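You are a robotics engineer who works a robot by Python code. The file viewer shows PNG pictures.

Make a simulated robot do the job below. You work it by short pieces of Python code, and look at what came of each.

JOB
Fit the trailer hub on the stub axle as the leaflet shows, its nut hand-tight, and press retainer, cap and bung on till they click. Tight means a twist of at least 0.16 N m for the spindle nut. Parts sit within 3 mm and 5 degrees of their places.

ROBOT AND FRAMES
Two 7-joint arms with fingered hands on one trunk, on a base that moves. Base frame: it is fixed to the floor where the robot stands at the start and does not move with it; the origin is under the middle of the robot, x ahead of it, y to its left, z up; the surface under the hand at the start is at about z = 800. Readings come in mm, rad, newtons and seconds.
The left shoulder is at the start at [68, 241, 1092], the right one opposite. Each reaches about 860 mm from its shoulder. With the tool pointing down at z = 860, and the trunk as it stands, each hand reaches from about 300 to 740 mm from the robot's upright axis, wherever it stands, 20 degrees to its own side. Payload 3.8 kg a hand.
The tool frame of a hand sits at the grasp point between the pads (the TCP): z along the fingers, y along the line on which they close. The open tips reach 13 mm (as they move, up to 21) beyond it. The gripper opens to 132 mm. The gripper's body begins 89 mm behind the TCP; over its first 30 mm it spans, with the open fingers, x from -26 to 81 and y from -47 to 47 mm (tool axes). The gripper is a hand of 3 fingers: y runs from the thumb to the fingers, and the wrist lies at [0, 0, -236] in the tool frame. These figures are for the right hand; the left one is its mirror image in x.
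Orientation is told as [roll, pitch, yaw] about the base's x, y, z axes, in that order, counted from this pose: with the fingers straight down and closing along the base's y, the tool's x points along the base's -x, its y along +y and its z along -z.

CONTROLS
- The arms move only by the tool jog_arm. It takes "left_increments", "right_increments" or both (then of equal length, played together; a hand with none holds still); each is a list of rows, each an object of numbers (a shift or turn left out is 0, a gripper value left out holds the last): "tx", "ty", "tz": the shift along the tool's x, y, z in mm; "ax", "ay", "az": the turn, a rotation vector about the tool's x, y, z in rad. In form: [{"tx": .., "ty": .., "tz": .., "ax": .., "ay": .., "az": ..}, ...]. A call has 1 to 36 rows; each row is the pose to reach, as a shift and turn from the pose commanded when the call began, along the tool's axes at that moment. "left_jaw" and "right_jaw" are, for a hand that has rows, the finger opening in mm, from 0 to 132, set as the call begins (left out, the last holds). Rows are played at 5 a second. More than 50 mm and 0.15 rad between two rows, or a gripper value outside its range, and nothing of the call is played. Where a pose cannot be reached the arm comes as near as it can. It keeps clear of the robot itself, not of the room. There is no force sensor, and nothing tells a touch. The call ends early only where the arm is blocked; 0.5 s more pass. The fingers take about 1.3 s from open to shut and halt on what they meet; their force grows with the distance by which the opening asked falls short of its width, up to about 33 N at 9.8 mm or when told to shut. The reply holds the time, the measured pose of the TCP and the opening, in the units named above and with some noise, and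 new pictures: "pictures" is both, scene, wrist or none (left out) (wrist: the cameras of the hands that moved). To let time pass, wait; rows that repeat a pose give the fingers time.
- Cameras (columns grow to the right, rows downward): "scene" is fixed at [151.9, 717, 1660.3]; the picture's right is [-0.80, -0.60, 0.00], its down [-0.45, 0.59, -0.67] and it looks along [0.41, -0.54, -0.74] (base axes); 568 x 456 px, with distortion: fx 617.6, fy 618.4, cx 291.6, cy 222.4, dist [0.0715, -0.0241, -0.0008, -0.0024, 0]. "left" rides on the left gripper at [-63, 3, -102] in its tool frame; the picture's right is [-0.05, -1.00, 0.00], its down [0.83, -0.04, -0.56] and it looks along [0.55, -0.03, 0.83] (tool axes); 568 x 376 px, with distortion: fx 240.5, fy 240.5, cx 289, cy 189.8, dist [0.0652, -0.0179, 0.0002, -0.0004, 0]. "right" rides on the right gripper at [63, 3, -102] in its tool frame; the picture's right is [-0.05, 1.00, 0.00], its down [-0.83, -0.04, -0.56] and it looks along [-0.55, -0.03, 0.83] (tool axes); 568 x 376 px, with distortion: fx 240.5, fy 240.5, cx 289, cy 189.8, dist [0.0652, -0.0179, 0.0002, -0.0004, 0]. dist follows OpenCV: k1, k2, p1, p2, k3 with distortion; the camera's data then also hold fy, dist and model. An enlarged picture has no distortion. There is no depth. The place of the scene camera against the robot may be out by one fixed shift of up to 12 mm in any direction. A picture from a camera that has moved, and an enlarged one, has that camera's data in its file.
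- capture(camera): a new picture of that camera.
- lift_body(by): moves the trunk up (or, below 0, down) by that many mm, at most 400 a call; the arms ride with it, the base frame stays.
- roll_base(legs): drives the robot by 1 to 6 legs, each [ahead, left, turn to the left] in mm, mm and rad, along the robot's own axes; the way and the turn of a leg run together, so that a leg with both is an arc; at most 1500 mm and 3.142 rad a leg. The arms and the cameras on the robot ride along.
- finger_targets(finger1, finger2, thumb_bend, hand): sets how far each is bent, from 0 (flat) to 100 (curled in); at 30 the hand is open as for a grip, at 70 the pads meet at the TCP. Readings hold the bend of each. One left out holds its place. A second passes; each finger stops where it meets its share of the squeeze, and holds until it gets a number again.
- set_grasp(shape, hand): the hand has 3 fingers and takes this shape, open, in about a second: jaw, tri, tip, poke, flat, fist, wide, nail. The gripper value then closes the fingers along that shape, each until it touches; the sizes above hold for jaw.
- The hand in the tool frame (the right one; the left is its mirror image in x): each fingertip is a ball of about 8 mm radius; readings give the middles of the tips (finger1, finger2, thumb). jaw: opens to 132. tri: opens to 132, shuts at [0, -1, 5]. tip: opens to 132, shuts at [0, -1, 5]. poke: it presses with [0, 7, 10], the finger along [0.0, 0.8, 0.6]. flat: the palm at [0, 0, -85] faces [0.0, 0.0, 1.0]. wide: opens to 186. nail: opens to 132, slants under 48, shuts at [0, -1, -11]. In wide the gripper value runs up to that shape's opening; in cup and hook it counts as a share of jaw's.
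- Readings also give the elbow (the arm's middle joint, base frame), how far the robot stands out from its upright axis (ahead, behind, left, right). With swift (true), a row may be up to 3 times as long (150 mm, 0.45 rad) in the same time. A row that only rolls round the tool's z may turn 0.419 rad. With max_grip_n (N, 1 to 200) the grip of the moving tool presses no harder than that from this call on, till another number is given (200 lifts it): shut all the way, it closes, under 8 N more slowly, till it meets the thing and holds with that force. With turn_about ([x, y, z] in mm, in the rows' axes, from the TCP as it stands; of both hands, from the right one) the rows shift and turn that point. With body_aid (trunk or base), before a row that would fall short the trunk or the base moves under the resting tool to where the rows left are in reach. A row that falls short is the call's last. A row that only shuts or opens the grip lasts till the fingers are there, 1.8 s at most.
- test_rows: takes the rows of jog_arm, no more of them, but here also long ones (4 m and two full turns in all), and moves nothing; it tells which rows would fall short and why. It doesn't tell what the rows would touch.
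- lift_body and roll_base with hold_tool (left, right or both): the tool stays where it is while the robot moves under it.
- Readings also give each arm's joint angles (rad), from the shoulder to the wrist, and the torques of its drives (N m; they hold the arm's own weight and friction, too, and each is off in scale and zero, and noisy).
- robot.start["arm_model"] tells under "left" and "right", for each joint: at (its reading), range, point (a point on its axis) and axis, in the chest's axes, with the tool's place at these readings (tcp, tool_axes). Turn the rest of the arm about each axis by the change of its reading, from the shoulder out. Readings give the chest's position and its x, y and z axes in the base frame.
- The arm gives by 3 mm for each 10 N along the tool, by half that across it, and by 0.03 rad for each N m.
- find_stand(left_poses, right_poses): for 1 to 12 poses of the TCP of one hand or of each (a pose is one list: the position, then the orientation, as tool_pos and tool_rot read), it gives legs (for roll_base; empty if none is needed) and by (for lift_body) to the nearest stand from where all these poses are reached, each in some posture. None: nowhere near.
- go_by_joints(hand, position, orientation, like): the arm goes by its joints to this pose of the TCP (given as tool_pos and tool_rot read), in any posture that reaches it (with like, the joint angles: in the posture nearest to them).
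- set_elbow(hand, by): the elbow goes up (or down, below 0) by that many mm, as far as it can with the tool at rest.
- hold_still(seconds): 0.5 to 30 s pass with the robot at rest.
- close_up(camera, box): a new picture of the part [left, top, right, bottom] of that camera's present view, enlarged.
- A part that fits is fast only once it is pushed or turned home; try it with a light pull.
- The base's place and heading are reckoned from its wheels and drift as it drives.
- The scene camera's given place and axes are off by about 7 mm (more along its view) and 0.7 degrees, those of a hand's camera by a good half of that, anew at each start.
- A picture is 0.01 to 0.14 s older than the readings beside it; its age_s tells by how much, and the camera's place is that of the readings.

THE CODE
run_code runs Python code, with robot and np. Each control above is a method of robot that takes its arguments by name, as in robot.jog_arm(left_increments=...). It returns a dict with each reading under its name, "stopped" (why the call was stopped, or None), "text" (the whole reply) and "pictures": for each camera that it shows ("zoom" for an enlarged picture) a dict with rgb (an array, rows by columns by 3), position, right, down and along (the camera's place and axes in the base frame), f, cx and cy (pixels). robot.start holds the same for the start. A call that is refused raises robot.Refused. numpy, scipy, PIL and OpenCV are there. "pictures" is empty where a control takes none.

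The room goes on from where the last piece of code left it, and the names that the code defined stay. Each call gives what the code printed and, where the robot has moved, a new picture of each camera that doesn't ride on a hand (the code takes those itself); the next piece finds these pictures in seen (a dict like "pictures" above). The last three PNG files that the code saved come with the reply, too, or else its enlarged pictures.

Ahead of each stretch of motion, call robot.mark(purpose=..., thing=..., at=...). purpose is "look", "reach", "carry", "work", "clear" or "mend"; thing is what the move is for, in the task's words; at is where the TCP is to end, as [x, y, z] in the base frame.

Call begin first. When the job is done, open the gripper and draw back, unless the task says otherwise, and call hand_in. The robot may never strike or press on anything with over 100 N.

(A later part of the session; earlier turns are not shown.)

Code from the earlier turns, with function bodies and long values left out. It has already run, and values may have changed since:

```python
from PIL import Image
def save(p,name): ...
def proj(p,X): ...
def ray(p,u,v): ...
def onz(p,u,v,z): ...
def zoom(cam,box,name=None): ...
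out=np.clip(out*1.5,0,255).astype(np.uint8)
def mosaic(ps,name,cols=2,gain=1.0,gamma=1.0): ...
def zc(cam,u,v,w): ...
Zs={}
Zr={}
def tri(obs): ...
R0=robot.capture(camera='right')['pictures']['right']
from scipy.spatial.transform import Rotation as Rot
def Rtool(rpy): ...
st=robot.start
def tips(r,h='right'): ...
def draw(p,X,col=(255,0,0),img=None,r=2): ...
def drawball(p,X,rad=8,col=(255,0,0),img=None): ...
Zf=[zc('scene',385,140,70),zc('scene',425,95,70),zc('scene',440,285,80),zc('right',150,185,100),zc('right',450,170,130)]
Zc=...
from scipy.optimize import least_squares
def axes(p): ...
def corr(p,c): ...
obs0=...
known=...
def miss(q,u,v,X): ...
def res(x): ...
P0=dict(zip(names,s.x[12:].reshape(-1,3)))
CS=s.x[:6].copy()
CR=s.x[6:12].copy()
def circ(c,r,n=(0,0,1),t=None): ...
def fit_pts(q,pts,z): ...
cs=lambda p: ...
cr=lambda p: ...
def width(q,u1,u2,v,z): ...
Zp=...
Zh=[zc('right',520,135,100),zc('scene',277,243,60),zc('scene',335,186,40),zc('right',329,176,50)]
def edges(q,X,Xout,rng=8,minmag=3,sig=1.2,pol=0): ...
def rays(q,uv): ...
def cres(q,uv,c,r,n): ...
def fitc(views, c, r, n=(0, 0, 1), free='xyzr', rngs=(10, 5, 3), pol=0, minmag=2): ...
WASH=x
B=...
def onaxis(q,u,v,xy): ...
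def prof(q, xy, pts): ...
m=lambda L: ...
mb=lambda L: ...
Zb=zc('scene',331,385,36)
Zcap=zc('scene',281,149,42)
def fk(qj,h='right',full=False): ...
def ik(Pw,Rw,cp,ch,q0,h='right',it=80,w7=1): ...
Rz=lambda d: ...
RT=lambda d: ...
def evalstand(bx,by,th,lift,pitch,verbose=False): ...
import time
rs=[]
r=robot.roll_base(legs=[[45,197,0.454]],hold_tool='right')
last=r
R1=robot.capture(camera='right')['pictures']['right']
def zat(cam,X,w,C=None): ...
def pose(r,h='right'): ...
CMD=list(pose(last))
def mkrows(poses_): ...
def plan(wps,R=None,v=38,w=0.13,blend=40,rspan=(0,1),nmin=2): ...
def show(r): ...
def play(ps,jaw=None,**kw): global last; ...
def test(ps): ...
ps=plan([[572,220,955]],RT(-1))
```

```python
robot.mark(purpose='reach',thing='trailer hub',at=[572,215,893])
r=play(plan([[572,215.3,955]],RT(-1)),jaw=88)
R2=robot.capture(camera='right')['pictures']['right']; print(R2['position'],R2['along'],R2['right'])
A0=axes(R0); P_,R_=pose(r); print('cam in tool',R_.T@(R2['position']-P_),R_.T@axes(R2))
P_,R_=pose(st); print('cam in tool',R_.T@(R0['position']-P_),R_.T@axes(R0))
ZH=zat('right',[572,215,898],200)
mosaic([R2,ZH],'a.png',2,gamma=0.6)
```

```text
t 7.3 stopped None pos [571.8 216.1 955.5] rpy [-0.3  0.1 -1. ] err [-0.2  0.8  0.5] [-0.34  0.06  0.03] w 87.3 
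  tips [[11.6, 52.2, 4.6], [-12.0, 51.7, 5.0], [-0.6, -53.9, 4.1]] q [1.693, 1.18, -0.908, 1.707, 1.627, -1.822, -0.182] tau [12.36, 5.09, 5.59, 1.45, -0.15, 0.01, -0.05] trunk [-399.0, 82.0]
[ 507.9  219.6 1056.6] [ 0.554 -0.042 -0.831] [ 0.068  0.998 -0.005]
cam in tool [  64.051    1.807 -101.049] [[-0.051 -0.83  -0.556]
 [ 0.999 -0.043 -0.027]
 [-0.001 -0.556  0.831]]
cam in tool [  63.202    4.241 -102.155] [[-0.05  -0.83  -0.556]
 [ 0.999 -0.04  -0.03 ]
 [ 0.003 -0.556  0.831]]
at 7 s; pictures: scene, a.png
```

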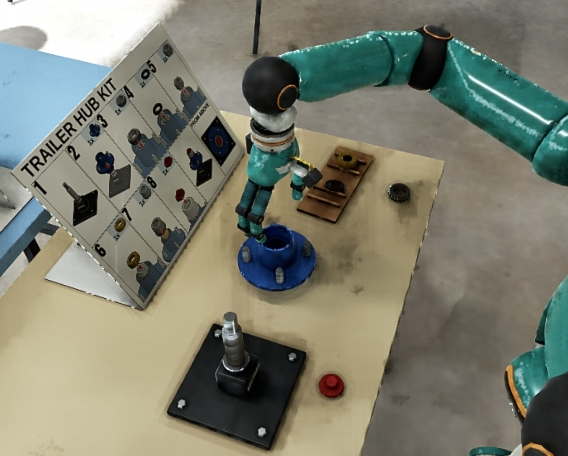

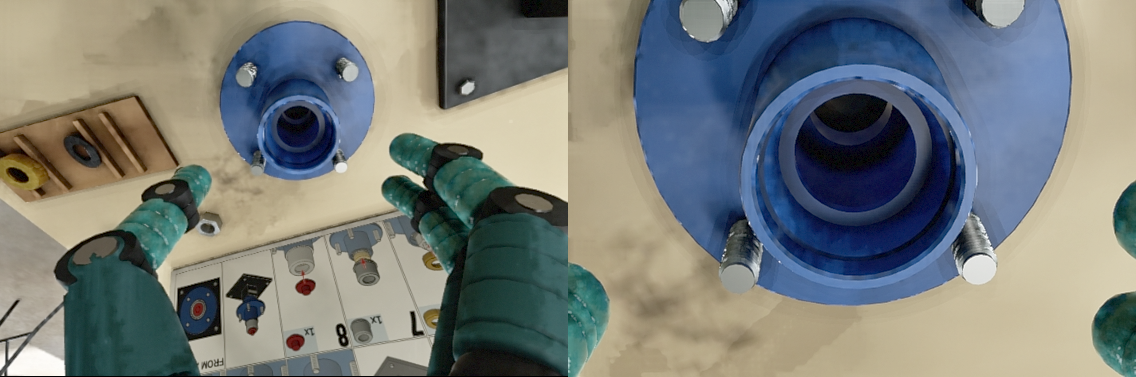

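```python
# general bundle: circles + points, working frame = base frame after the roll
FE={'bear':dict(c=[499.1,-74.7,816.9],r=13.7,n=[0,0]),'wash':dict(c=[607.2,-13.2,815.6],r=18.92,n=[0.055,-0.243],tilt=1),'cap':dict(c=[751.4,-31,839.3],r=14.36,n=[0,0]),
'ret':dict(c=[623.3,-80,827.7],r=10.0,n=[0,0]),'hub':dict(c=[572.5,215.2,897.9],r=28.1,n=[0,0]),'nut':dict(c=[722.8,88.3,815.5],r=9.6,n=[0,0]),
'bung':dict(c=[378.3,335.2,818],r=7.97,n=[0,0])}
PT={k:P0[k]+[-0.7,-5.5,0] for k in ['lf1','lf2','lf3','lf4','lf5','rk1','rk2','rk3','rk4']}
for i,b in enumerate(B): PT['b%d'%i]=b+[1.2,-4.6,0]
DR=np.array([0,-1.5,-0.006])  # pre-roll frame -> working frame
def drift(q,d):
    q=dict(q); R=Rot.from_euler('z',d[2]).as_matrix(); q['position']=R@q['position']+[d[0],d[1],0]
    for k in ['right','down','along']: q[k]=R@q[k]
    return q
def cam(p,kind,CS_=None,CR_=None,DR_=None):
    CS_=CS if CS_ is None else CS_; CR_=CR if CR_ is None else CR_; DR_=DR if DR_ is None else DR_
    if kind=='s': return drift(corr(p,CS_),DR_)
    if kind=='r0': return drift(corr(p,CR_),DR_)
    return corr(p,CR_)
cs=lambda p:cam(p,'s'); cr=lambda p:cam(p,'r')
OC=[];OP=[];OK=[]
for n in PT:
    for c,p,u,v in obs0.get(n,[]): OP.append((n,'s' if c=='s' else 'r0',p,u,v))
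for i,(z,u,v) in enumerate([(Zp[2],1420-1136,182),(Zp[3],233,686-453),(Zp[4],821-568,607-453),(Zp[5],1471-1136,633-453)]): OP.append(('b%d'%i,'s',z,u,v))
def addc(n,kind,p,arc=None,rngs=(14,7,3),free='xyr',pol=0):
    f=FE[n]; x,e,ims,E=fitc([(cam(p,kind),arc)],f['c'],f['r'],list(f['n'])+[1],free,rngs=rngs,pol=pol)
    rr=cres(cam(p,kind),E[0],x[:3],x[3],(x[4],x[5],1)); ee=E[0][np.abs(rr)<max(0.12,3*e)]
    OC.append((n,kind,p,ee[::2])); print(n,kind,(x[:3]-f['c']).round(2),round(x[3],2),e,len(ee)); return ims[0]
I=[addc('bear','s',zc('scene',398,192,45)),addc('bear','r0',Zr['bear']),addc('wash','s',Zh[2]),addc('wash','r0',Zh[3]),addc('cap','s',Zcap),addc('cap','r0',Zr['cap']),addc('ret','s',Zc[8]),addc('ret','r0',Zc[6]),
addc('hub','s',Zh[1],rngs=(5,3)),addc('bung','s',Zb),addc('nut','r0',Zr['nut']),addc('nut','s',zc('scene',255,191,30))]
I2=[addc('hub','r',zat('right',FE['hub']['c'],150),rngs=(8,5,3)),addc('wash','r',zat('right',FE['wash']['c'],80)),addc('ret','r',zat('right',FE['ret']['c'],80))]
Y=[zat('right',PT['b0'],60),zat('right',PT['lf2'],70),zat('right',PT['rk2'],60)]
mosaic(I,'a.png',3); mosaic(I2+[draw(cr(y),np.array(list(PT.values())),r=4) for y in Y],'b.png',3)
```

```text
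bear s [-0.18 -0.    0.  ] 13.75 0.03 117
bear r0 [-0.01  0.05  0.  ] 13.72 0.01 120
wash s [0.13 0.04 0.  ] 18.93 0.018 117
wash r0 [0.17 0.08 0.  ] 18.94 0.023 118
cap s [0.59 0.2  0.  ] 14.4 0.032 120
cap r0 [ 0.79 -0.02  0.  ] 14.29 0.042 120
ret s [-0.09  0.21  0.  ] 9.86 0.056 116
ret r0 [0.13 0.27 0.  ] 9.81 0.057 117
hub s [0.93 0.17 0.  ] 28.35 0.049 107
bung s [ 0.6  -0.18  0.  ] 7.98 0.012 120
nut r0 [ 0.62 -0.24  0.  ] 9.73 0.047 105
nut s [0.15 0.68 0.  ] 9.95 0.161 60
hub r [-0.25  1.11  0.  ] 28.24 0.042 98
wash r [-0.5   1.08  0.  ] 19.0 0.034 115
ret r [-0.63  1.14  0.  ] 9.88 0.061 118
at 7 s; pictures: a.png, b.png
```

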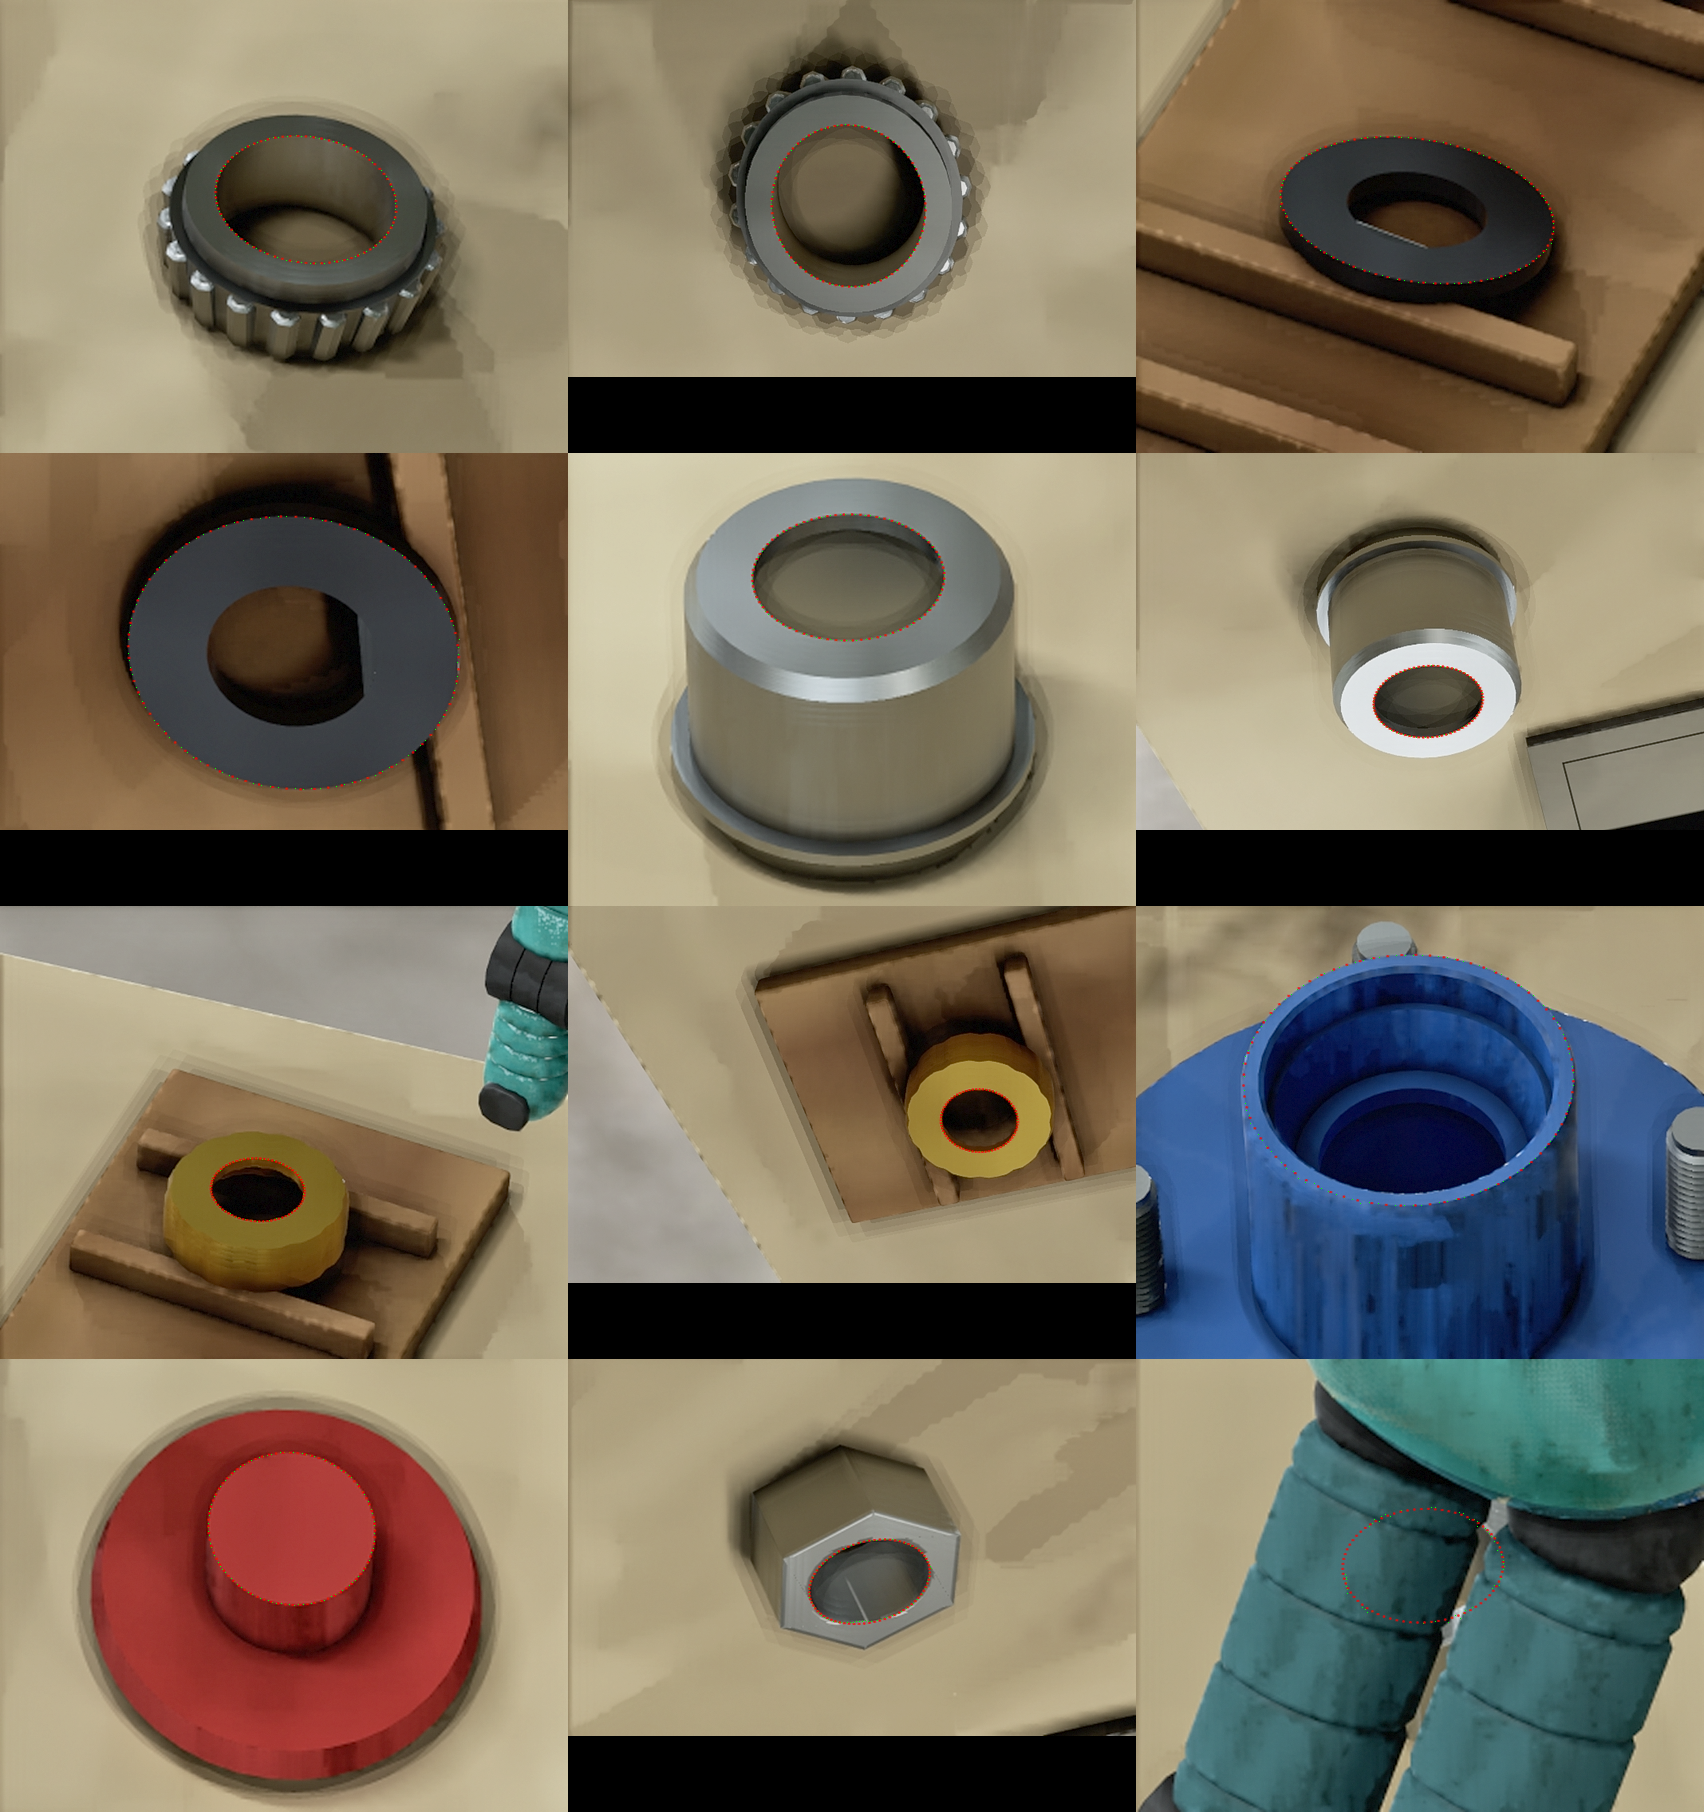

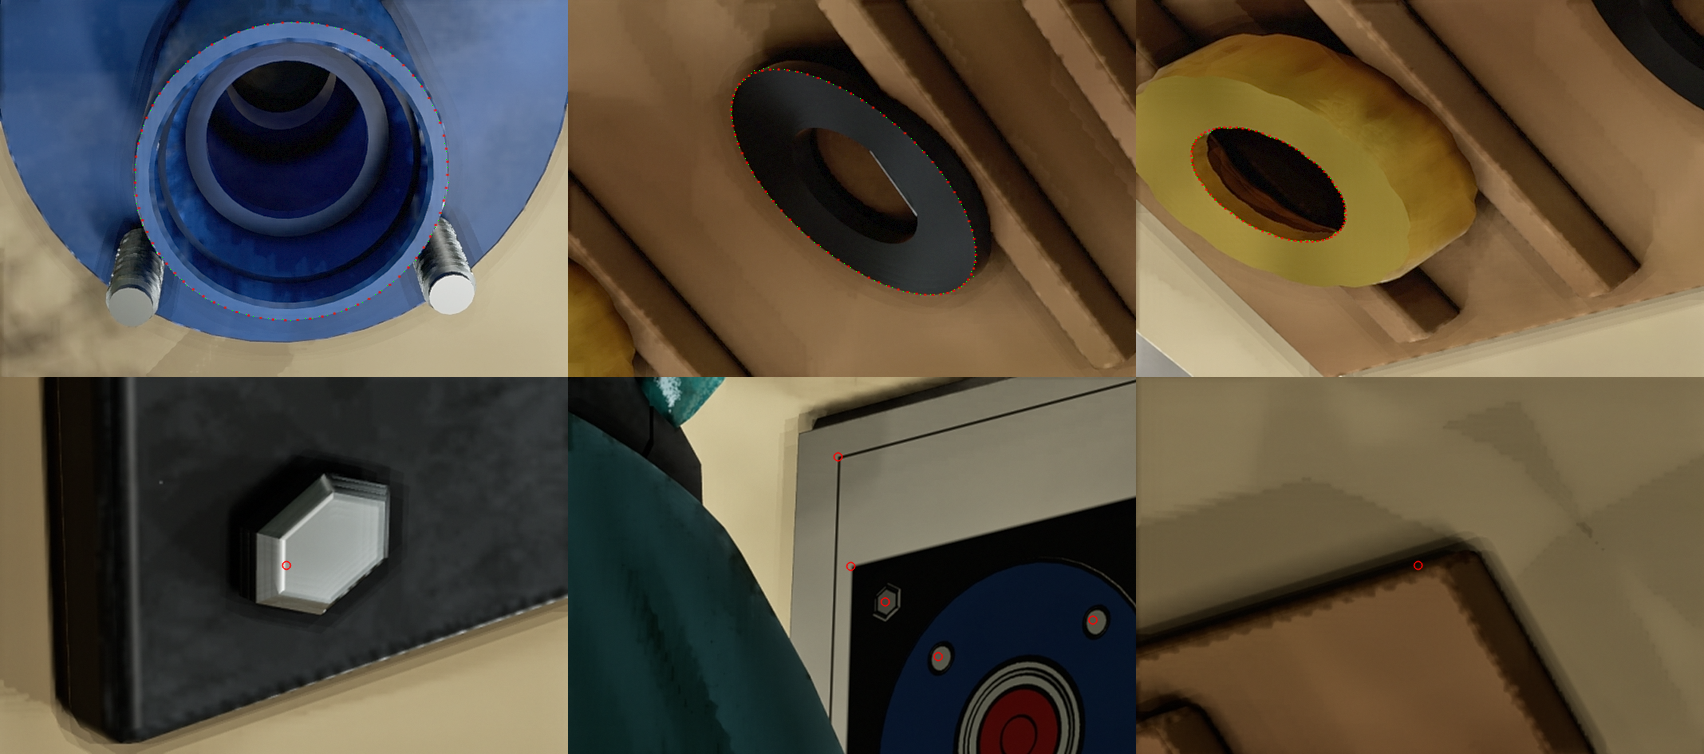

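```python
OC=[o for o in OC if not(o[0]=='nut' and o[1]=='s')]
OP=[o for o in OP if not o[0].startswith('rk')]
for k in ['rk1','rk2','rk3','rk4']: PT.pop(k)
OP+=[('b0','r',Y[0],330,546-377),('lf1','r',Y[1],840-568,458-377),('lf2','r',Y[1],853-568,568-377),('lf3','r',Y[1],887-568,602-377),('lf4','r',Y[1],940-568,658-377),('lf5','r',Y[1],1096-568,622-377)]
PT['nutc']=np.array([723,88,815.5]); OP+=[('nutc','s',Zs['capnut'],195,806-453),('nutc','r0',Zr['nut'],870-568,598-377)]
def vkey(p): return tuple(np.round(p['position'],1))
def BA(verbose=True,vs=(0.3,0.001)):
    global CS,CR,DR,VO
    fn=[n for n in FE if any(o[0]==n for o in OC)]; pn=list(PT)
    vk=sorted({vkey(o[2]) for o in OC+OP if o[1]!='s'})
    x0=np.r_[CS,CR,DR,np.concatenate([np.r_[FE[n]['c'],FE[n]['r'],FE[n]['n']] for n in fn]),np.concatenate([PT[n] for n in pn]),np.zeros(6*len(vk))]
    sc=np.r_[[1,1,1,.002,.002,.002]*2,1,1,.002,[1,1,1,1,.05,.05]*len(fn),np.ones(3*len(pn)),[1,1,1,.002,.002,.002]*len(vk)]
    a=15+6*len(fn); b=a+3*len(pn)
    def f(x,det=False):
        F=dict(zip(fn,x[15:a].reshape(-1,6))); Q=dict(zip(pn,x[a:b].reshape(-1,3))); V=dict(zip(vk,x[b:].reshape(-1,6)))
        cache={}
        def C(p,k):
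            key=(vkey(p),k)
            if key not in cache: cache[key]=cam(p,k,x[:6],x[6:12]+(V[vkey(p)] if k!='s' else 0),x[12:15])
            q=dict(p); c=cache[key]
            for kk in ['position','right','down','along']: q[kk]=c[kk]
            return q
        o=[]
        for n,k,p,e in OC:
            g=F[n]; rr=cres(C(p,k),e,g[:3],g[3],(g[4],g[5],1)); o.append(rr/0.06/np.sqrt(len(e)/4))
            if det: print(n,k,np.round(np.sqrt(np.mean(rr**2)),3),end='; ')
        for n,k,p,u,v in OP:
            mm=miss(C(p,k),u,v,Q[n]); o.append(mm/0.25)
            if det and np.abs(mm).max()>0.4: print('\n',n,k,mm)
        for c,p,u,v,X in known: o.append(miss(corr(p,x[:6] if c=='s' else x[6:12]),u,v,X)/1.3)
        for c,p,u,v,X,sg in OK: o.append(miss(cam(p,c,x[:6],x[6:12],x[12:15]),u,v,X)/sg)
        o+=[x[:3]/9,x[3:6]/0.008,x[6:9]/3,x[9:12]/0.005,x[12:14]/3,x[14:15]/0.01]
        for n in fn:
            if not FE[n].get('tilt'): o.append(F[n][4:]/0.003)
        zz=np.array([Q['b%d'%i][2] for i in range(4)]); o.append((zz-zz.mean())/0.1)
        for v in V.values(): o+=[v[:3]/vs[0],v[3:]/vs[1]]
        if det: return F,Q,V
        return np.concatenate(o)
    s=least_squares(f,x0,x_scale=sc,max_nfev=15); F,Q,V=f(s.x,True)
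    CS,CR,DR=s.x[:6].copy(),s.x[6:12].copy(),s.x[12:15].copy(); VO=V
    sd=np.sqrt(np.diag(np.linalg.inv(s.jac.T@s.jac)))
    print('\ncost',s.cost,'CS',CS,'CR',CR[:3],CR[3:]*1000,'sd',sd[6:9],sd[9:12]*1000,'DR',DR)
    for n in fn: FE[n]['c']=F[n][:3].copy(); FE[n]['r']=F[n][3]; FE[n]['n']=F[n][4:].copy()
    for n in pn: PT[n]=Q[n].copy()
    if verbose:
        for n in fn: print(n,F[n])
        for n in pn:
            if not n.startswith('lf'): print(n,Q[n])
        print(np.array(list(V.values())))
t0=time.time(); BA(); print(time.time()-t0)
SP=np.mean([PT['b%d'%i] for i in range(4)],0)[:2]; print(SP)
for n,z,u,v in [('top',Zp[0],256,96),('cone',Zp[0],283,287),('collar',Zp[1],852-568,172)]: print(n,onaxis(cs(z),u,v,SP[:2]))
```

```text
bear s 0.034; bear r0 0.023; wash s 0.026; wash r0 0.034; cap s 0.044; cap r0 0.048; ret s 0.07; ret r0 0.078; hub s 0.043; bung s 0.0; nut r0 0.0; hub r 0.04; wash r 0.037; ret r 0.07; 
cost 26.57053387958942 CS [-6.926  2.486  2.542 -0.005 -0.002  0.006] CR [-5.258  0.738  1.412] [-0.094  1.603  6.515] sd [0.876 0.591 1.021] [2.25  1.832 2.468] DR [-1.065  0.045 -0.006]
bear [498.263 -72.366 817.377  13.701  -0.      0.001]
wash [606.438 -11.065 816.376  18.885   0.05   -0.244]
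cap [751.094 -29.14  839.93   14.333   0.001   0.002]
ret [622.299 -77.609 828.349   9.815   0.001   0.001]
hub [572.645 216.397 897.865  28.3     0.      0.001]
nut [ 440.18   -55.518 1088.869    0.       0.      -0.   ]
bung [ 160.27   720.502 1656.872    0.001    0.       0.   ]
b0 [569.38  371.949 817.734]
b1 [450.568 336.088 817.734]
b2 [414.7   455.614 817.734]
b3 [533.679 491.271 817.734]
nutc [722.509  90.118 816.315]
[[ 0.034  0.055  0.128  0.     0.     0.001]
 [-0.     0.066 -0.08  -0.    -0.    -0.   ]]
3.290065050125122
[492.082 413.73 ]
top [492.391 414.066 981.896]
cone [492.422 414.099 945.322]
collar [492.123 413.774 873.587]
at 7 s; pictures: none, as the robot has not moved
```

```python
OC=[o for o in OC if o[0] not in('nut','bung')]
FE['nut']=dict(c=PT['nutc'].copy(),r=9.7,n=[0,0]); FE['bung']=dict(c=onz(cs(Zb),292,170,819),r=7.97,n=[0,0])
SP=np.array([492.3,413.9])
robot.mark(purpose='reach',thing='trailer hub',at=[572.6,216,881])
r=play(plan([[572.6,216,881]],v=25))
r=play([tuple(CMD)],jaw=0)
print(r['right_bend'])
Z1=zat('right',[572.6,216.4,890],330); Z2=zat('scene',[572.6,216.4,880],130); mosaic([Z1,Z2],'a.png',2,gamma=0.6)
```

```text
t 8.8 stopped None pos [573.4 216.  880.3] rpy [-0.2  0.  -1. ] err [ 0.8  0.  -0.7] [-0.23  0.    0.03] w 87.3 
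  tips [[11.6, 52.2, 4.6], [-12.0, 51.7, 5.0], [-0.6, -53.9, 4.1]] q [1.567, 1.164, -0.967, 1.733, 1.529, -1.679, -0.192] tau [13.02, 4.42, 6.01, 1.46, -0.02, 0.04, -0.14] trunk [-399.0, 82.0]
t 11.3 stopped None pos [573.2 215.8 879.9] rpy [-0.2  0.  -0.9] err [ 0.6 -0.2 -1.1] [-0.23  0.    0.08] w 50.0 
  tips [[11.5, 33.8, 4.6], [-11.7, 34.1, 3.6], [-0.7, -31.9, 4.5]] q [1.566, 1.164, -0.965, 1.735, 1.527, -1.679, -0.192] tau [13.96, 5.34, 6.56, 2.01, 0.22, 0.13, -0.02] trunk [-399.0, 82.0]
[54.0, 55.0, 56.0]
at 11 s; pictures: scene, a.png
```

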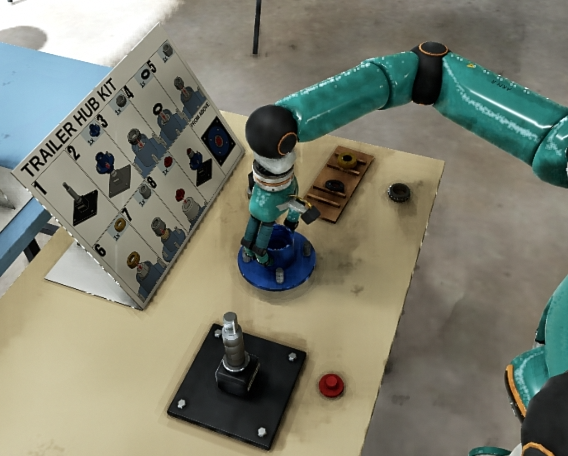

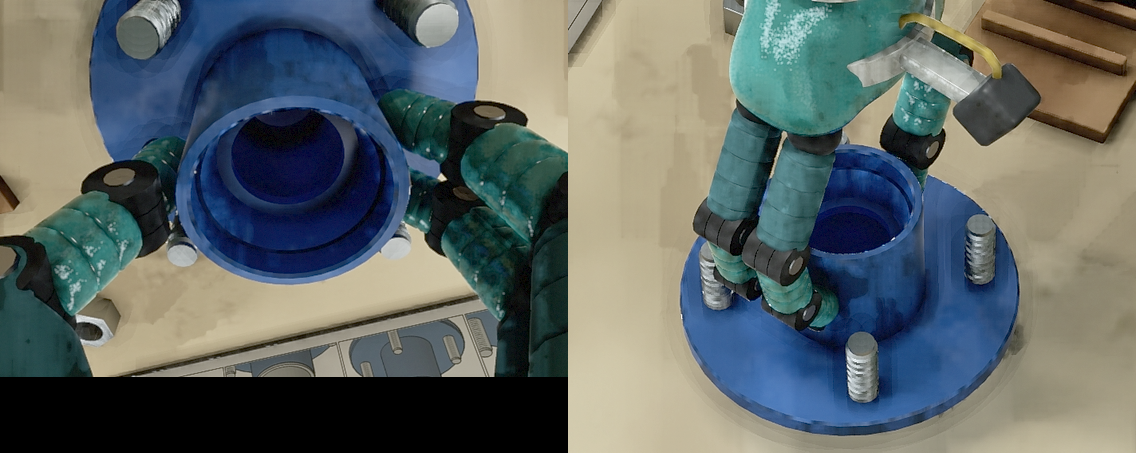

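```python
CAMT=np.array([63.3,3.0,-101.8]); 
_A=np.array([[-0.0505,-0.830,-0.556],[0.999,-0.0415,-0.0285],[0.001,-0.556,0.831]]); U,_,Vt=np.linalg.svd(_A); CAMR=U@Vt
def toolpose(p):
    R=axes(p)@CAMR.T; return p['position']-R@CAMT,R
def intool(p,x):
    P,R=toolpose(p); n=np.array([x[4],x[5],1]); n/=np.linalg.norm(n)
    return (R.T@(x[:3]-P)).round(2),np.degrees(R.T@n)[:2].round(2)
print(toolpose(Z1)[0])
x,e,ims,_=fitc([(cr(Z1),None)],FE['hub']['c'],28.3,(0,0,1),'xyzab',rngs=(10,5,3)); print(x,e,intool(Z1,x))
robot.mark(purpose='carry',thing='trailer hub',at=[492.3,413.5,938])
r=play(plan([[572.6,216,960]],v=25))
Z1=zat('right',[572.6,216.4,970],330); print(toolpose(Z1)[0])
x,e,ims,_=fitc([(cr(Z1),None)],FE['hub']['c']+[0,0,77],28.3,(0,0,1),'xyzab',rngs=(14,7,3)); print(x,e,intool(Z1,x))
Z2=zat('scene',[572.6,216.4,950],130); mosaic([ims[0],Z2],'a.png',2,gamma=0.8)
```

```text
[572.076 216.024 879.465]
[571.728 217.783 898.287  28.3     0.013   0.005] 0.051 (array([  0.39,   1.71, -18.83]), array([-0.73,  0.2 ]))
t 12.8 stopped None pos [571.7 215.1 959.7] rpy [-0.1  0.1 -1. ] err [-0.9 -0.9 -0.3] [-0.11  0.06  0.03] w 3.4 
  tips [[12.0, 12.2, 5.7], [-12.3, 12.1, 4.5], [0.3, -10.6, 4.9]] q [1.693, 1.18, -0.899, 1.703, 1.628, -1.829, -0.185] tau [13.25, 4.79, 5.68, 0.93, -0.07, -0.01, -0.01] trunk [-399.0, 82.0]
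[571.214 214.106 959.965]
[571.313 215.799 979.204  28.3     0.115  -0.086] 0.301 (array([ -0.03,   1.67, -19.24]), array([-6.45, -4.85]))
at 13 s; pictures: scene, a.png
```

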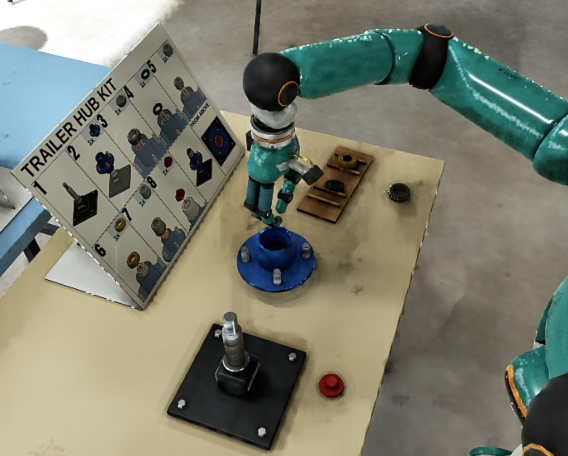

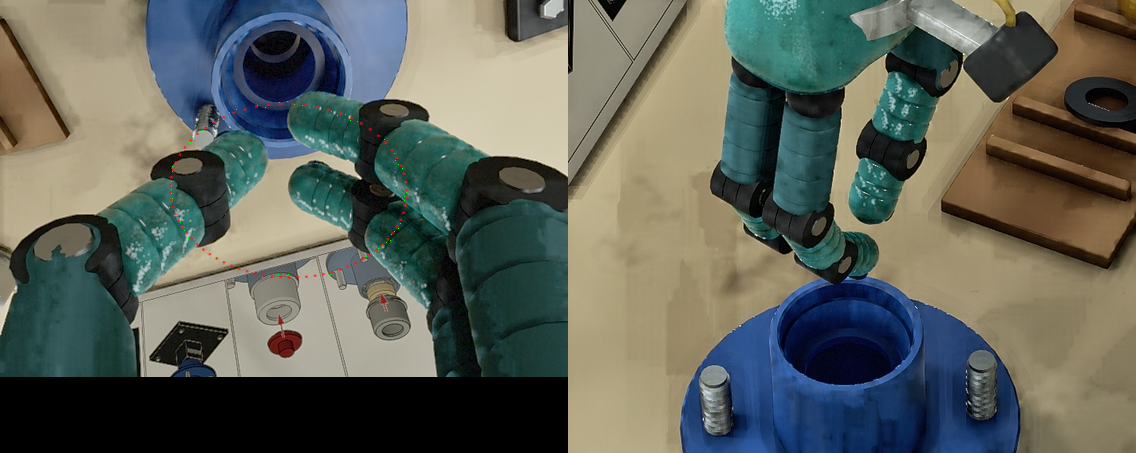

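```python
Z1=zat('right',[572.6,216.4,880],200); Z2=zat('scene',[572.6,216.4,860],100)
x,e,ims,_=fitc([(cr(Z1),[(100,260)]),(cs(Z2),None)],FE['hub']['c'],28.3,(0,0,1),'xyz',rngs=(20,10,5,3)); print(x,e)
HC=x[:2].copy()
xf,e,ims2,_=fitc([(cs(Z2),[(60,210)]),(cr(Z1),[(110,250)])],np.r_[HC,848],65.4,(0,0,1),'zr',rngs=(6,3)); print('flange top',xf,e)
for a in [44,134,224,314]:
    c=np.r_[HC+50.6*np.array([np.cos(np.radians(a)),np.sin(np.radians(a))]),877]
    try:
        xs,e,_,_=fitc([(cs(Z2),None)],c,5,(0,0,1),'xyr',rngs=(14,7,3)); print(a,xs[:4],e,np.degrees(np.arctan2(xs[1]-HC[1],xs[0]-HC[0])))
    except Exception as ex: print(ex)
def tool_on_x(p,u,v,xt):
    q=cr(p) ; P,R=toolpose(p); o=R.T@(q['position']-P); d=R.T@ray(q,u,v); return (o+d*(xt-o[0])/d[0]).round(1)
print('thumb dist',tool_on_x(Zf[3],165,671-453,11),'f1 dist',tool_on_x(Zf[4],1012-568,556-453,23))
print('thumb mid',tool_on_x(R0,113,243,12),'f1 mid',tool_on_x(R0,528,200,24))
print('at 87: thumb',tool_on_x(R2,165,189,11),tool_on_x(R2,97,249,12),'f1',tool_on_x(R2,457,149,23),tool_on_x(R2,533,203,24))
Z3=zat('scene',np.r_[HC+[-45,45],845],30); Z4=zat('right',np.r_[HC+[-65,0],845],70)
mosaic(ims+ims2+[Z3,Z4],'a.png',3,gamma=0.8)
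Image.fromarray(out[200:520,320:620]).resize((900,960),Image.LANCZOS).save('c.png')
```

```text
[573.809 217.327 898.517  28.3     0.      0.   ] 0.369
flange top [573.809 217.327 844.837  65.177   0.      0.   ] 0.079
44 [610.726 252.028 877.      4.932] 0.026 43.22798716351604
134 [539.54  257.586 877.      4.976] 0.055 130.40523268219846
224 [533.514 185.302 877.      5.645] 0.214 -141.52436191826828
314 [605.699 184.289 877.      5.222] 0.231 -46.01333616877055
thumb dist [ 11.  -68.6 -19.4] f1 dist [ 23.   63.1 -23.9]
thumb mid [ 12.  -56.2 -49.4] f1 mid [ 24.   52.5 -53.2]
at 87: thumb [ 11.  -54.3 -19.7] [ 12.  -59.4 -51.5] f1 [ 23.   54.4 -22. ] [ 24.   52.7 -54.4]
at 13 s; pictures: a.png, c.png
```

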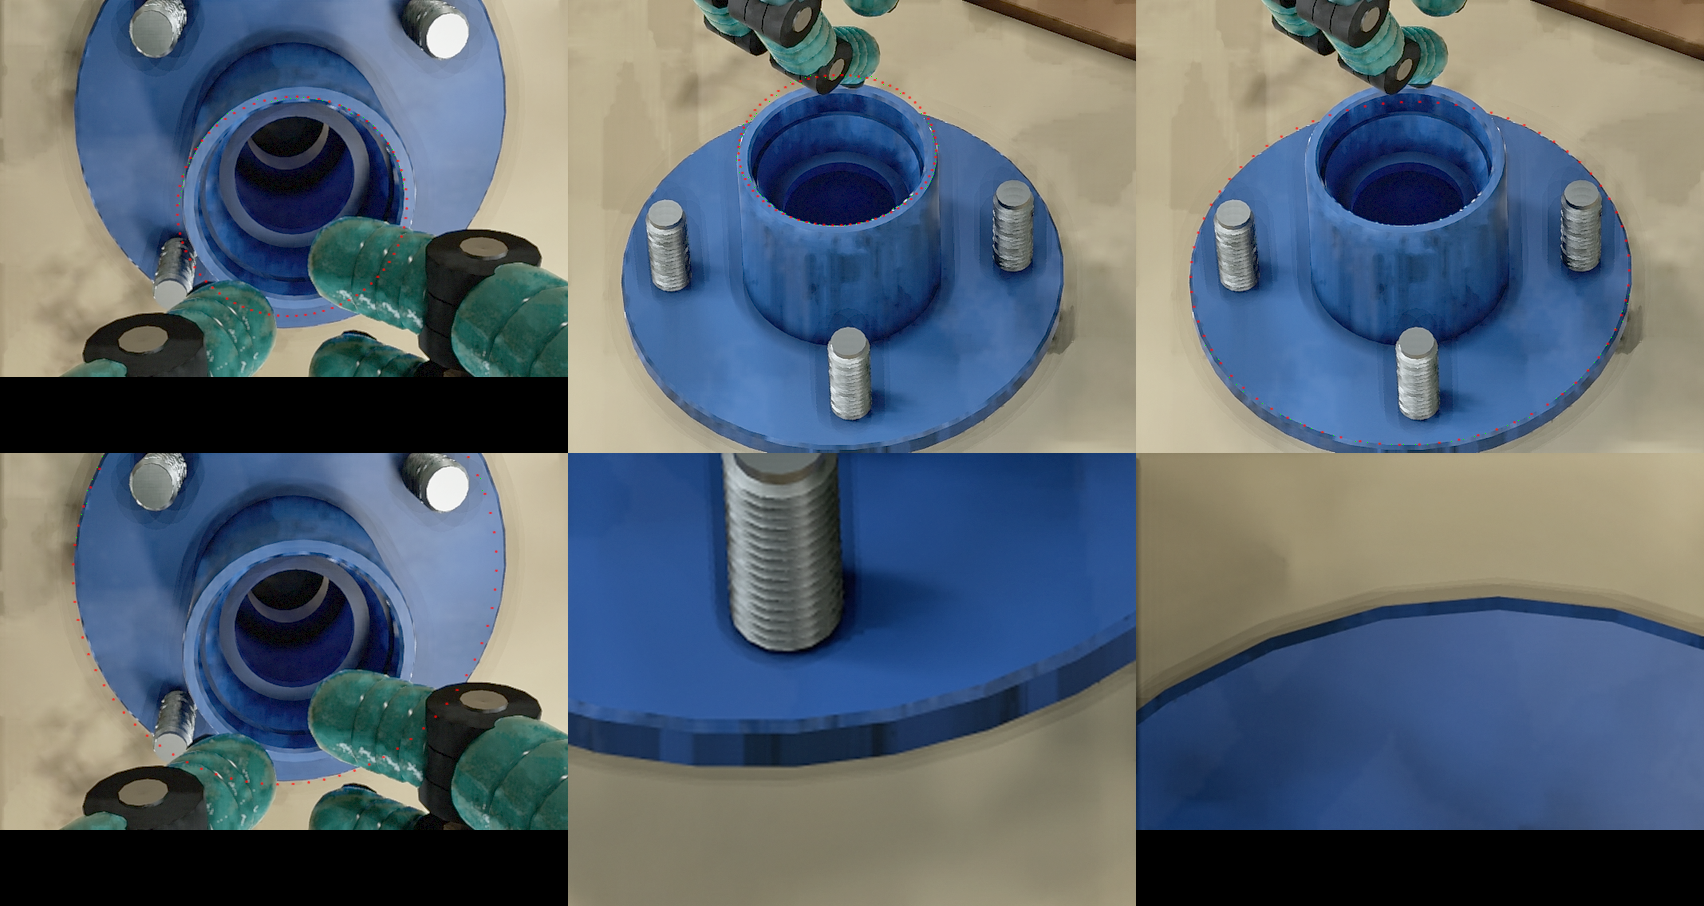

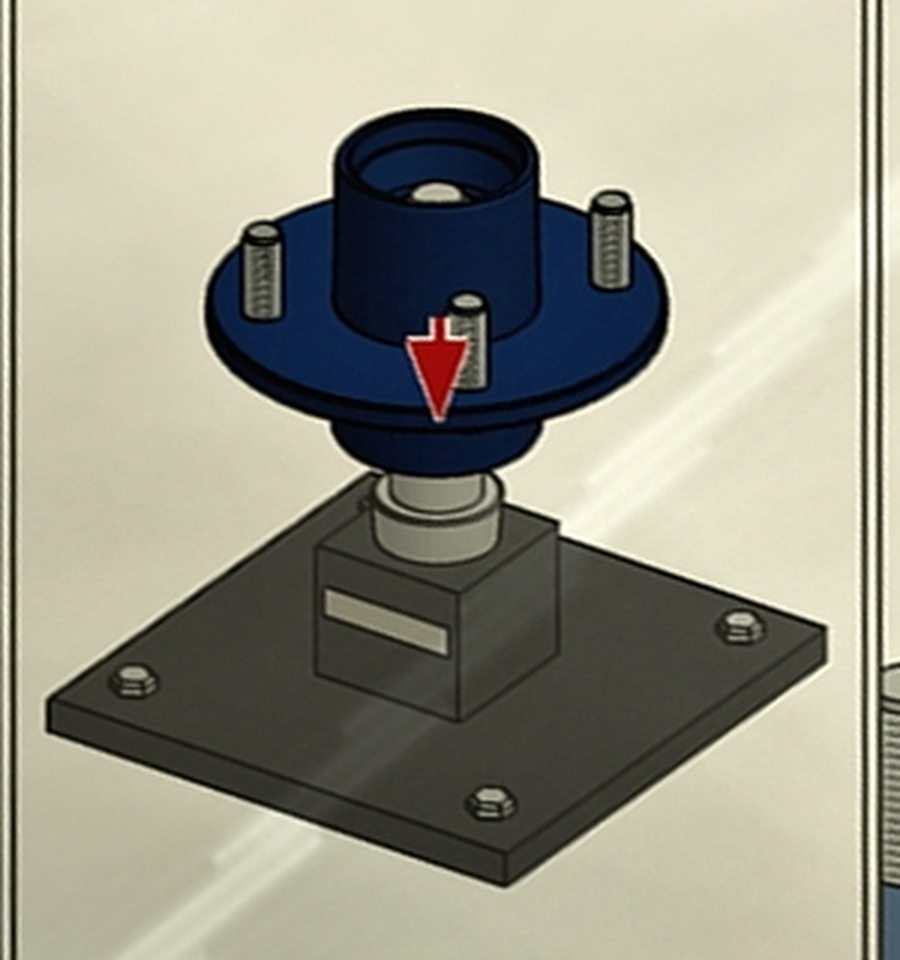

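```python
x,e,ims,_=fitc([(cr(Z1),[(110,300)]),(cs(Z2),[(20,260)])],[571.9,219.5,897.9],28.3,(0,0,1),'xyz',rngs=(5,3,2)); print(x,e)
HC=x[:2].copy()
xf,e,ims2,_=fitc([(cs(Z2),[(60,210)]),(cr(Z1),[(110,140),(220,280)])],np.r_[HC,848],65.4,(0,0,1),'zr',rngs=(5,3)); print('flange top',xf,e)
mosaic(ims+ims2,'a.png',2,gamma=1)
def wrench(r,tau0):
    qj=r['right_joint angles']; p,R,pts,axs=fk(qj,'right',True); ch=np.array(r['chest axes']).T
    J=np.r_[ch@np.cross(axs,p-pts).T/1000,ch@axs.T]
    return J
print(wrench(last,None).round(3))
```

```text
[572.049 219.202 898.277  28.3     0.      0.   ] 0.12
flange top [572.049 219.202 848.485  65.241   0.      0.   ] 0.194
[[ 0.067  0.233  0.045 -0.228 -0.224  0.047  0.   ]
 [ 0.192 -0.383  0.145  0.066  0.046  0.232  0.   ]
 [ 0.443  0.13   0.317 -0.009  0.    -0.    -0.   ]
 [ 0.524 -0.116  0.941 -0.107  0.193  0.98  -0.   ]
 [-0.808 -0.382 -0.337 -0.237  0.948 -0.2   -0.002]
 [ 0.271 -0.917  0.021  0.966  0.254 -0.    -1.   ]]
at 13 s; pictures: a.png
```

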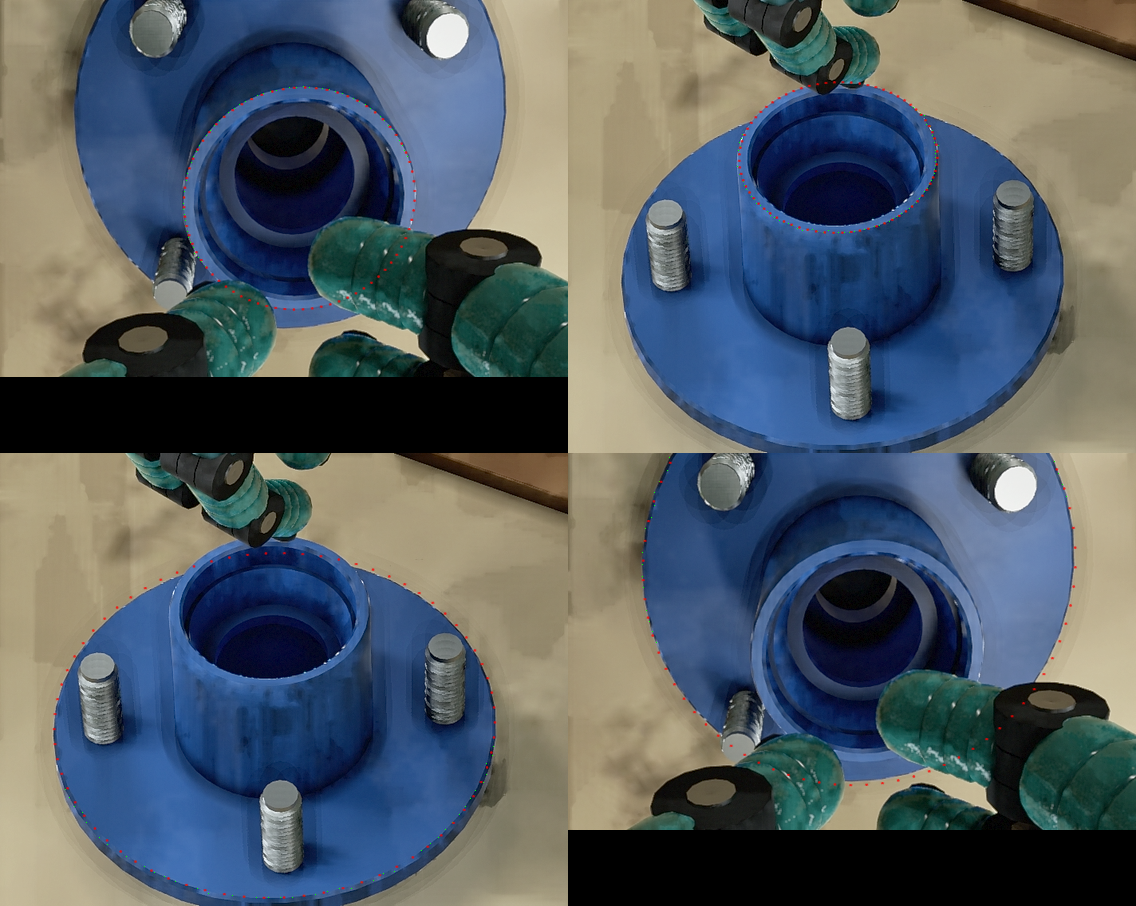

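```python
def fitbody(views,circs,c,n=(0,0),free='xyzab',rngs=(8,4,2.5),minmag=2):
    # circs: list per view of (dz,r,arcs); body origin c, axis n
    x=np.r_[c,n].astype(float); idx=['xyzab'.index(k) for k in free]
    def ax(z): a=np.array([z[3],z[4],1]); return a/np.linalg.norm(a)
    for rng in rngs:
        E=[]
        for q,cl in zip(views,circs):
            for dz,r_,arcs in cl:
                e=[edges(q,circ(x[:3]+dz*ax(x),r_,ax(x),np.radians(np.arange(a,b,2.))),circ(x[:3]+dz*ax(x),r_+.5,ax(x),np.radians(np.arange(a,b,2.))),rng,minmag) for a,b in (arcs or [(0,360)])]
                e=np.concatenate(e)
                if len(e): E.append((q,dz,r_,e))
        def f(y):
            z=x.copy(); z[idx]=y
            return np.concatenate([cres(q,e,z[:3]+dz*ax(z),r_,ax(z)) for q,dz,r_,e in E])
        s=least_squares(f,x[idx],loss='cauchy',f_scale=0.15,x_scale=np.array([1,1,1,.03,.03])[idx]); x[idx]=s.x
    ims=[]
    for q in views:
        im=np.ascontiguousarray((255*(q['rgb']/255.)**0.7).astype(np.uint8))
        for q2,dz,r_,e in E:
            if q2 is q:
                for u,v in e: im[int(round(v)),int(round(u))]=(0,255,0)
                im=draw(q,circ(x[:3]+dz*ax(x),r_,ax(x)),(255,0,0),im,0.6)
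        ims.append(im)
    return x,round(float(np.median(np.abs(s.fun))),3),ims
Z1=zat('right',[572.6,216.4,880],200); Z2=zat('scene',[572.6,216.4,860],100); print(toolpose(Z1)[0],Z1['age_s'])
cr_=[(0,28.3,[(110,300)]),(0,25.8,[(110,300)]),(-49.5,65.4,[(60,140),(220,300)])]
cs_=[(0,28.3,[(20,260)]),(0,25.8,[(20,260)]),(-49.5,65.4,[(30,240)])]
x,e,i1=fitbody([cr(Z1)],[cr_],[572,219,898]); print(x,e)
x,e,i2=fitbody([cs(Z2)],[cs_],[572,219,898],free='xyab'); print(x,e)
x,e,i3=fitbody([cs(Zs['hub'])],[cs_],[572.6,216.4,898],free='xyab'); print('before',x,e)
mosaic(i1+i2+i3,'a.png',3)
```

```text
[571.214 214.106 959.965] 0.016
[572.16  219.135 896.645   0.015   0.002] 0.064
[572.375 219.204 898.      0.004  -0.003] 0.106
before [572.762 216.393 898.      0.002  -0.001] 0.103
at 13 s; pictures: a.png
```

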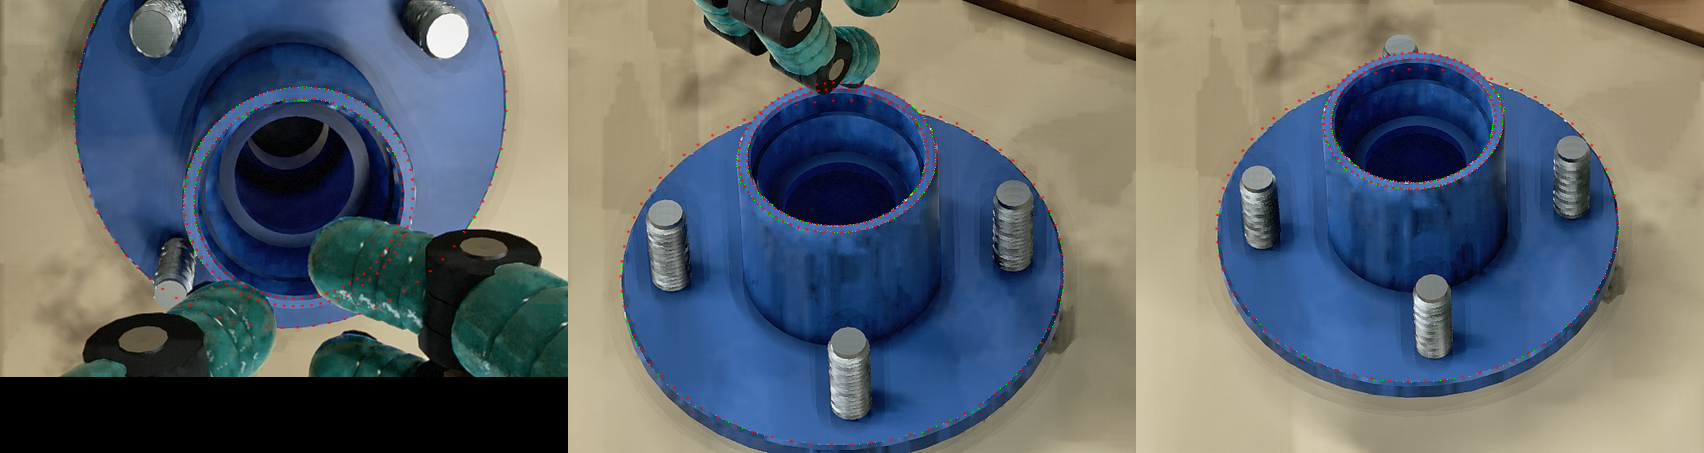

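```python
robot.mark(purpose='mend',thing='trailer hub',at=[572.3,218.3,866])
r=play(plan([[572.3,218.3,866]],RT(-3.5),v=15),jaw=82); tauA=np.array(r['right_joint torques'])
r=play([tuple(CMD)],jaw=0); tauB=np.array(r['right_joint torques'])
def hubfit(dz=0,cr_=[(0,28.3,[(100,260),(300,420)]),(0,25.8,[(100,260),(300,420)])]):
    Z1=zat('right',[572.3,219,890+dz],400); Z2=zat('scene',[572.3,219,865+dz],110)
    x,e,i2=fitbody([cs(Z2)],[[(-49.5,65.4,[(30,240)])]],[572.3,219.2,898+dz],free='xyz',rngs=(14,8,4,2.5)); print('scene',x,e)
    x,e,i1=fitbody([cr(Z1)],[cr_],x[:3],rngs=(12,6,3)); print('hand',x,e,'tool',toolpose(Z1)[0],intool(Z1,np.r_[x[:3],0,x[3:]]))
    return i1+i2
I=hubfit()
r=play(plan([CMD[0]+[0,0,12]],v=3)); tauC=np.array(r['right_joint torques'])
I+=hubfit(3)
print(tauB-tauA,tauC-tauA); mosaic(I,'a.png',2)
```

```text
t 15.0 stopped None pos [572.2 217.3 866.1] rpy [-0.3  0.2 -3.5] err [-0.1 -1.   0.1] [-0.33  0.25  0.01] w 81.8 
  tips [[12.5, 49.6, 5.5], [-11.6, 47.9, 6.4], [-0.2, -49.8, 4.1]] q [1.555, 1.154, -0.979, 1.731, 1.513, -1.66, -0.143] tau [13.6, 5.09, 6.05, 1.68, -0.13, 0.04, -0.09] trunk [-399.0, 82.0]
t 17.3 stopped None pos [573.4 217.9 865.3] rpy [-0.2  0.2 -3.4] err [ 1.1 -0.4 -0.7] [-0.22  0.24  0.12] w 50.5 
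  tips [[12.3, 34.7, 5.0], [-11.0, 34.1, 5.5], [0.1, -31.7, 3.6]] q [1.555, 1.154, -0.979, 1.731, 1.511, -1.658, -0.145] tau [13.12, 6.03, 6.24, 1.89, 0.14, 0.04, -0.13] trunk [-399.0, 82.0]
scene [570.952 220.668 898.303   0.      0.   ] 0.065
hand [572.459 220.494 897.992   0.011   0.004] 0.05 tool [572.58  218.381 865.236] (array([  0.35,   1.98, -32.76]), array([-0.46,  0.07]))
t 19.0 stopped None pos [573.8 219.7 880. ] rpy [ 0.  -0.1 -3.5] err [1.5 1.4 2. ] [-0.01 -0.11  0.  ] w 49.2 
  tips [[12.3, 34.7, 5.0], [-11.7, 33.6, 4.9], [0.1, -31.7, 3.6]] q [1.576, 1.162, -0.965, 1.738, 1.529, -1.682, -0.138] tau [19.91, 6.09, 9.2, 1.04, -0.14, 0.01, -0.08] trunk [-399.0, 82.0]
scene [569.772 221.978 898.248   0.      0.   ] 0.069
hand [570.585 220.875 900.392  -0.042   0.   ] 0.136 tool [573.402 218.749 885.587] (array([  2.88,   2.04, -14.81]), array([2.15, 0.24]))
[-0.48  0.94  0.19  0.21  0.27  0.   -0.04] [ 6.31  1.    3.15 -0.64 -0.01 -0.03  0.01]
at 19 s; pictures: scene, a.png
```

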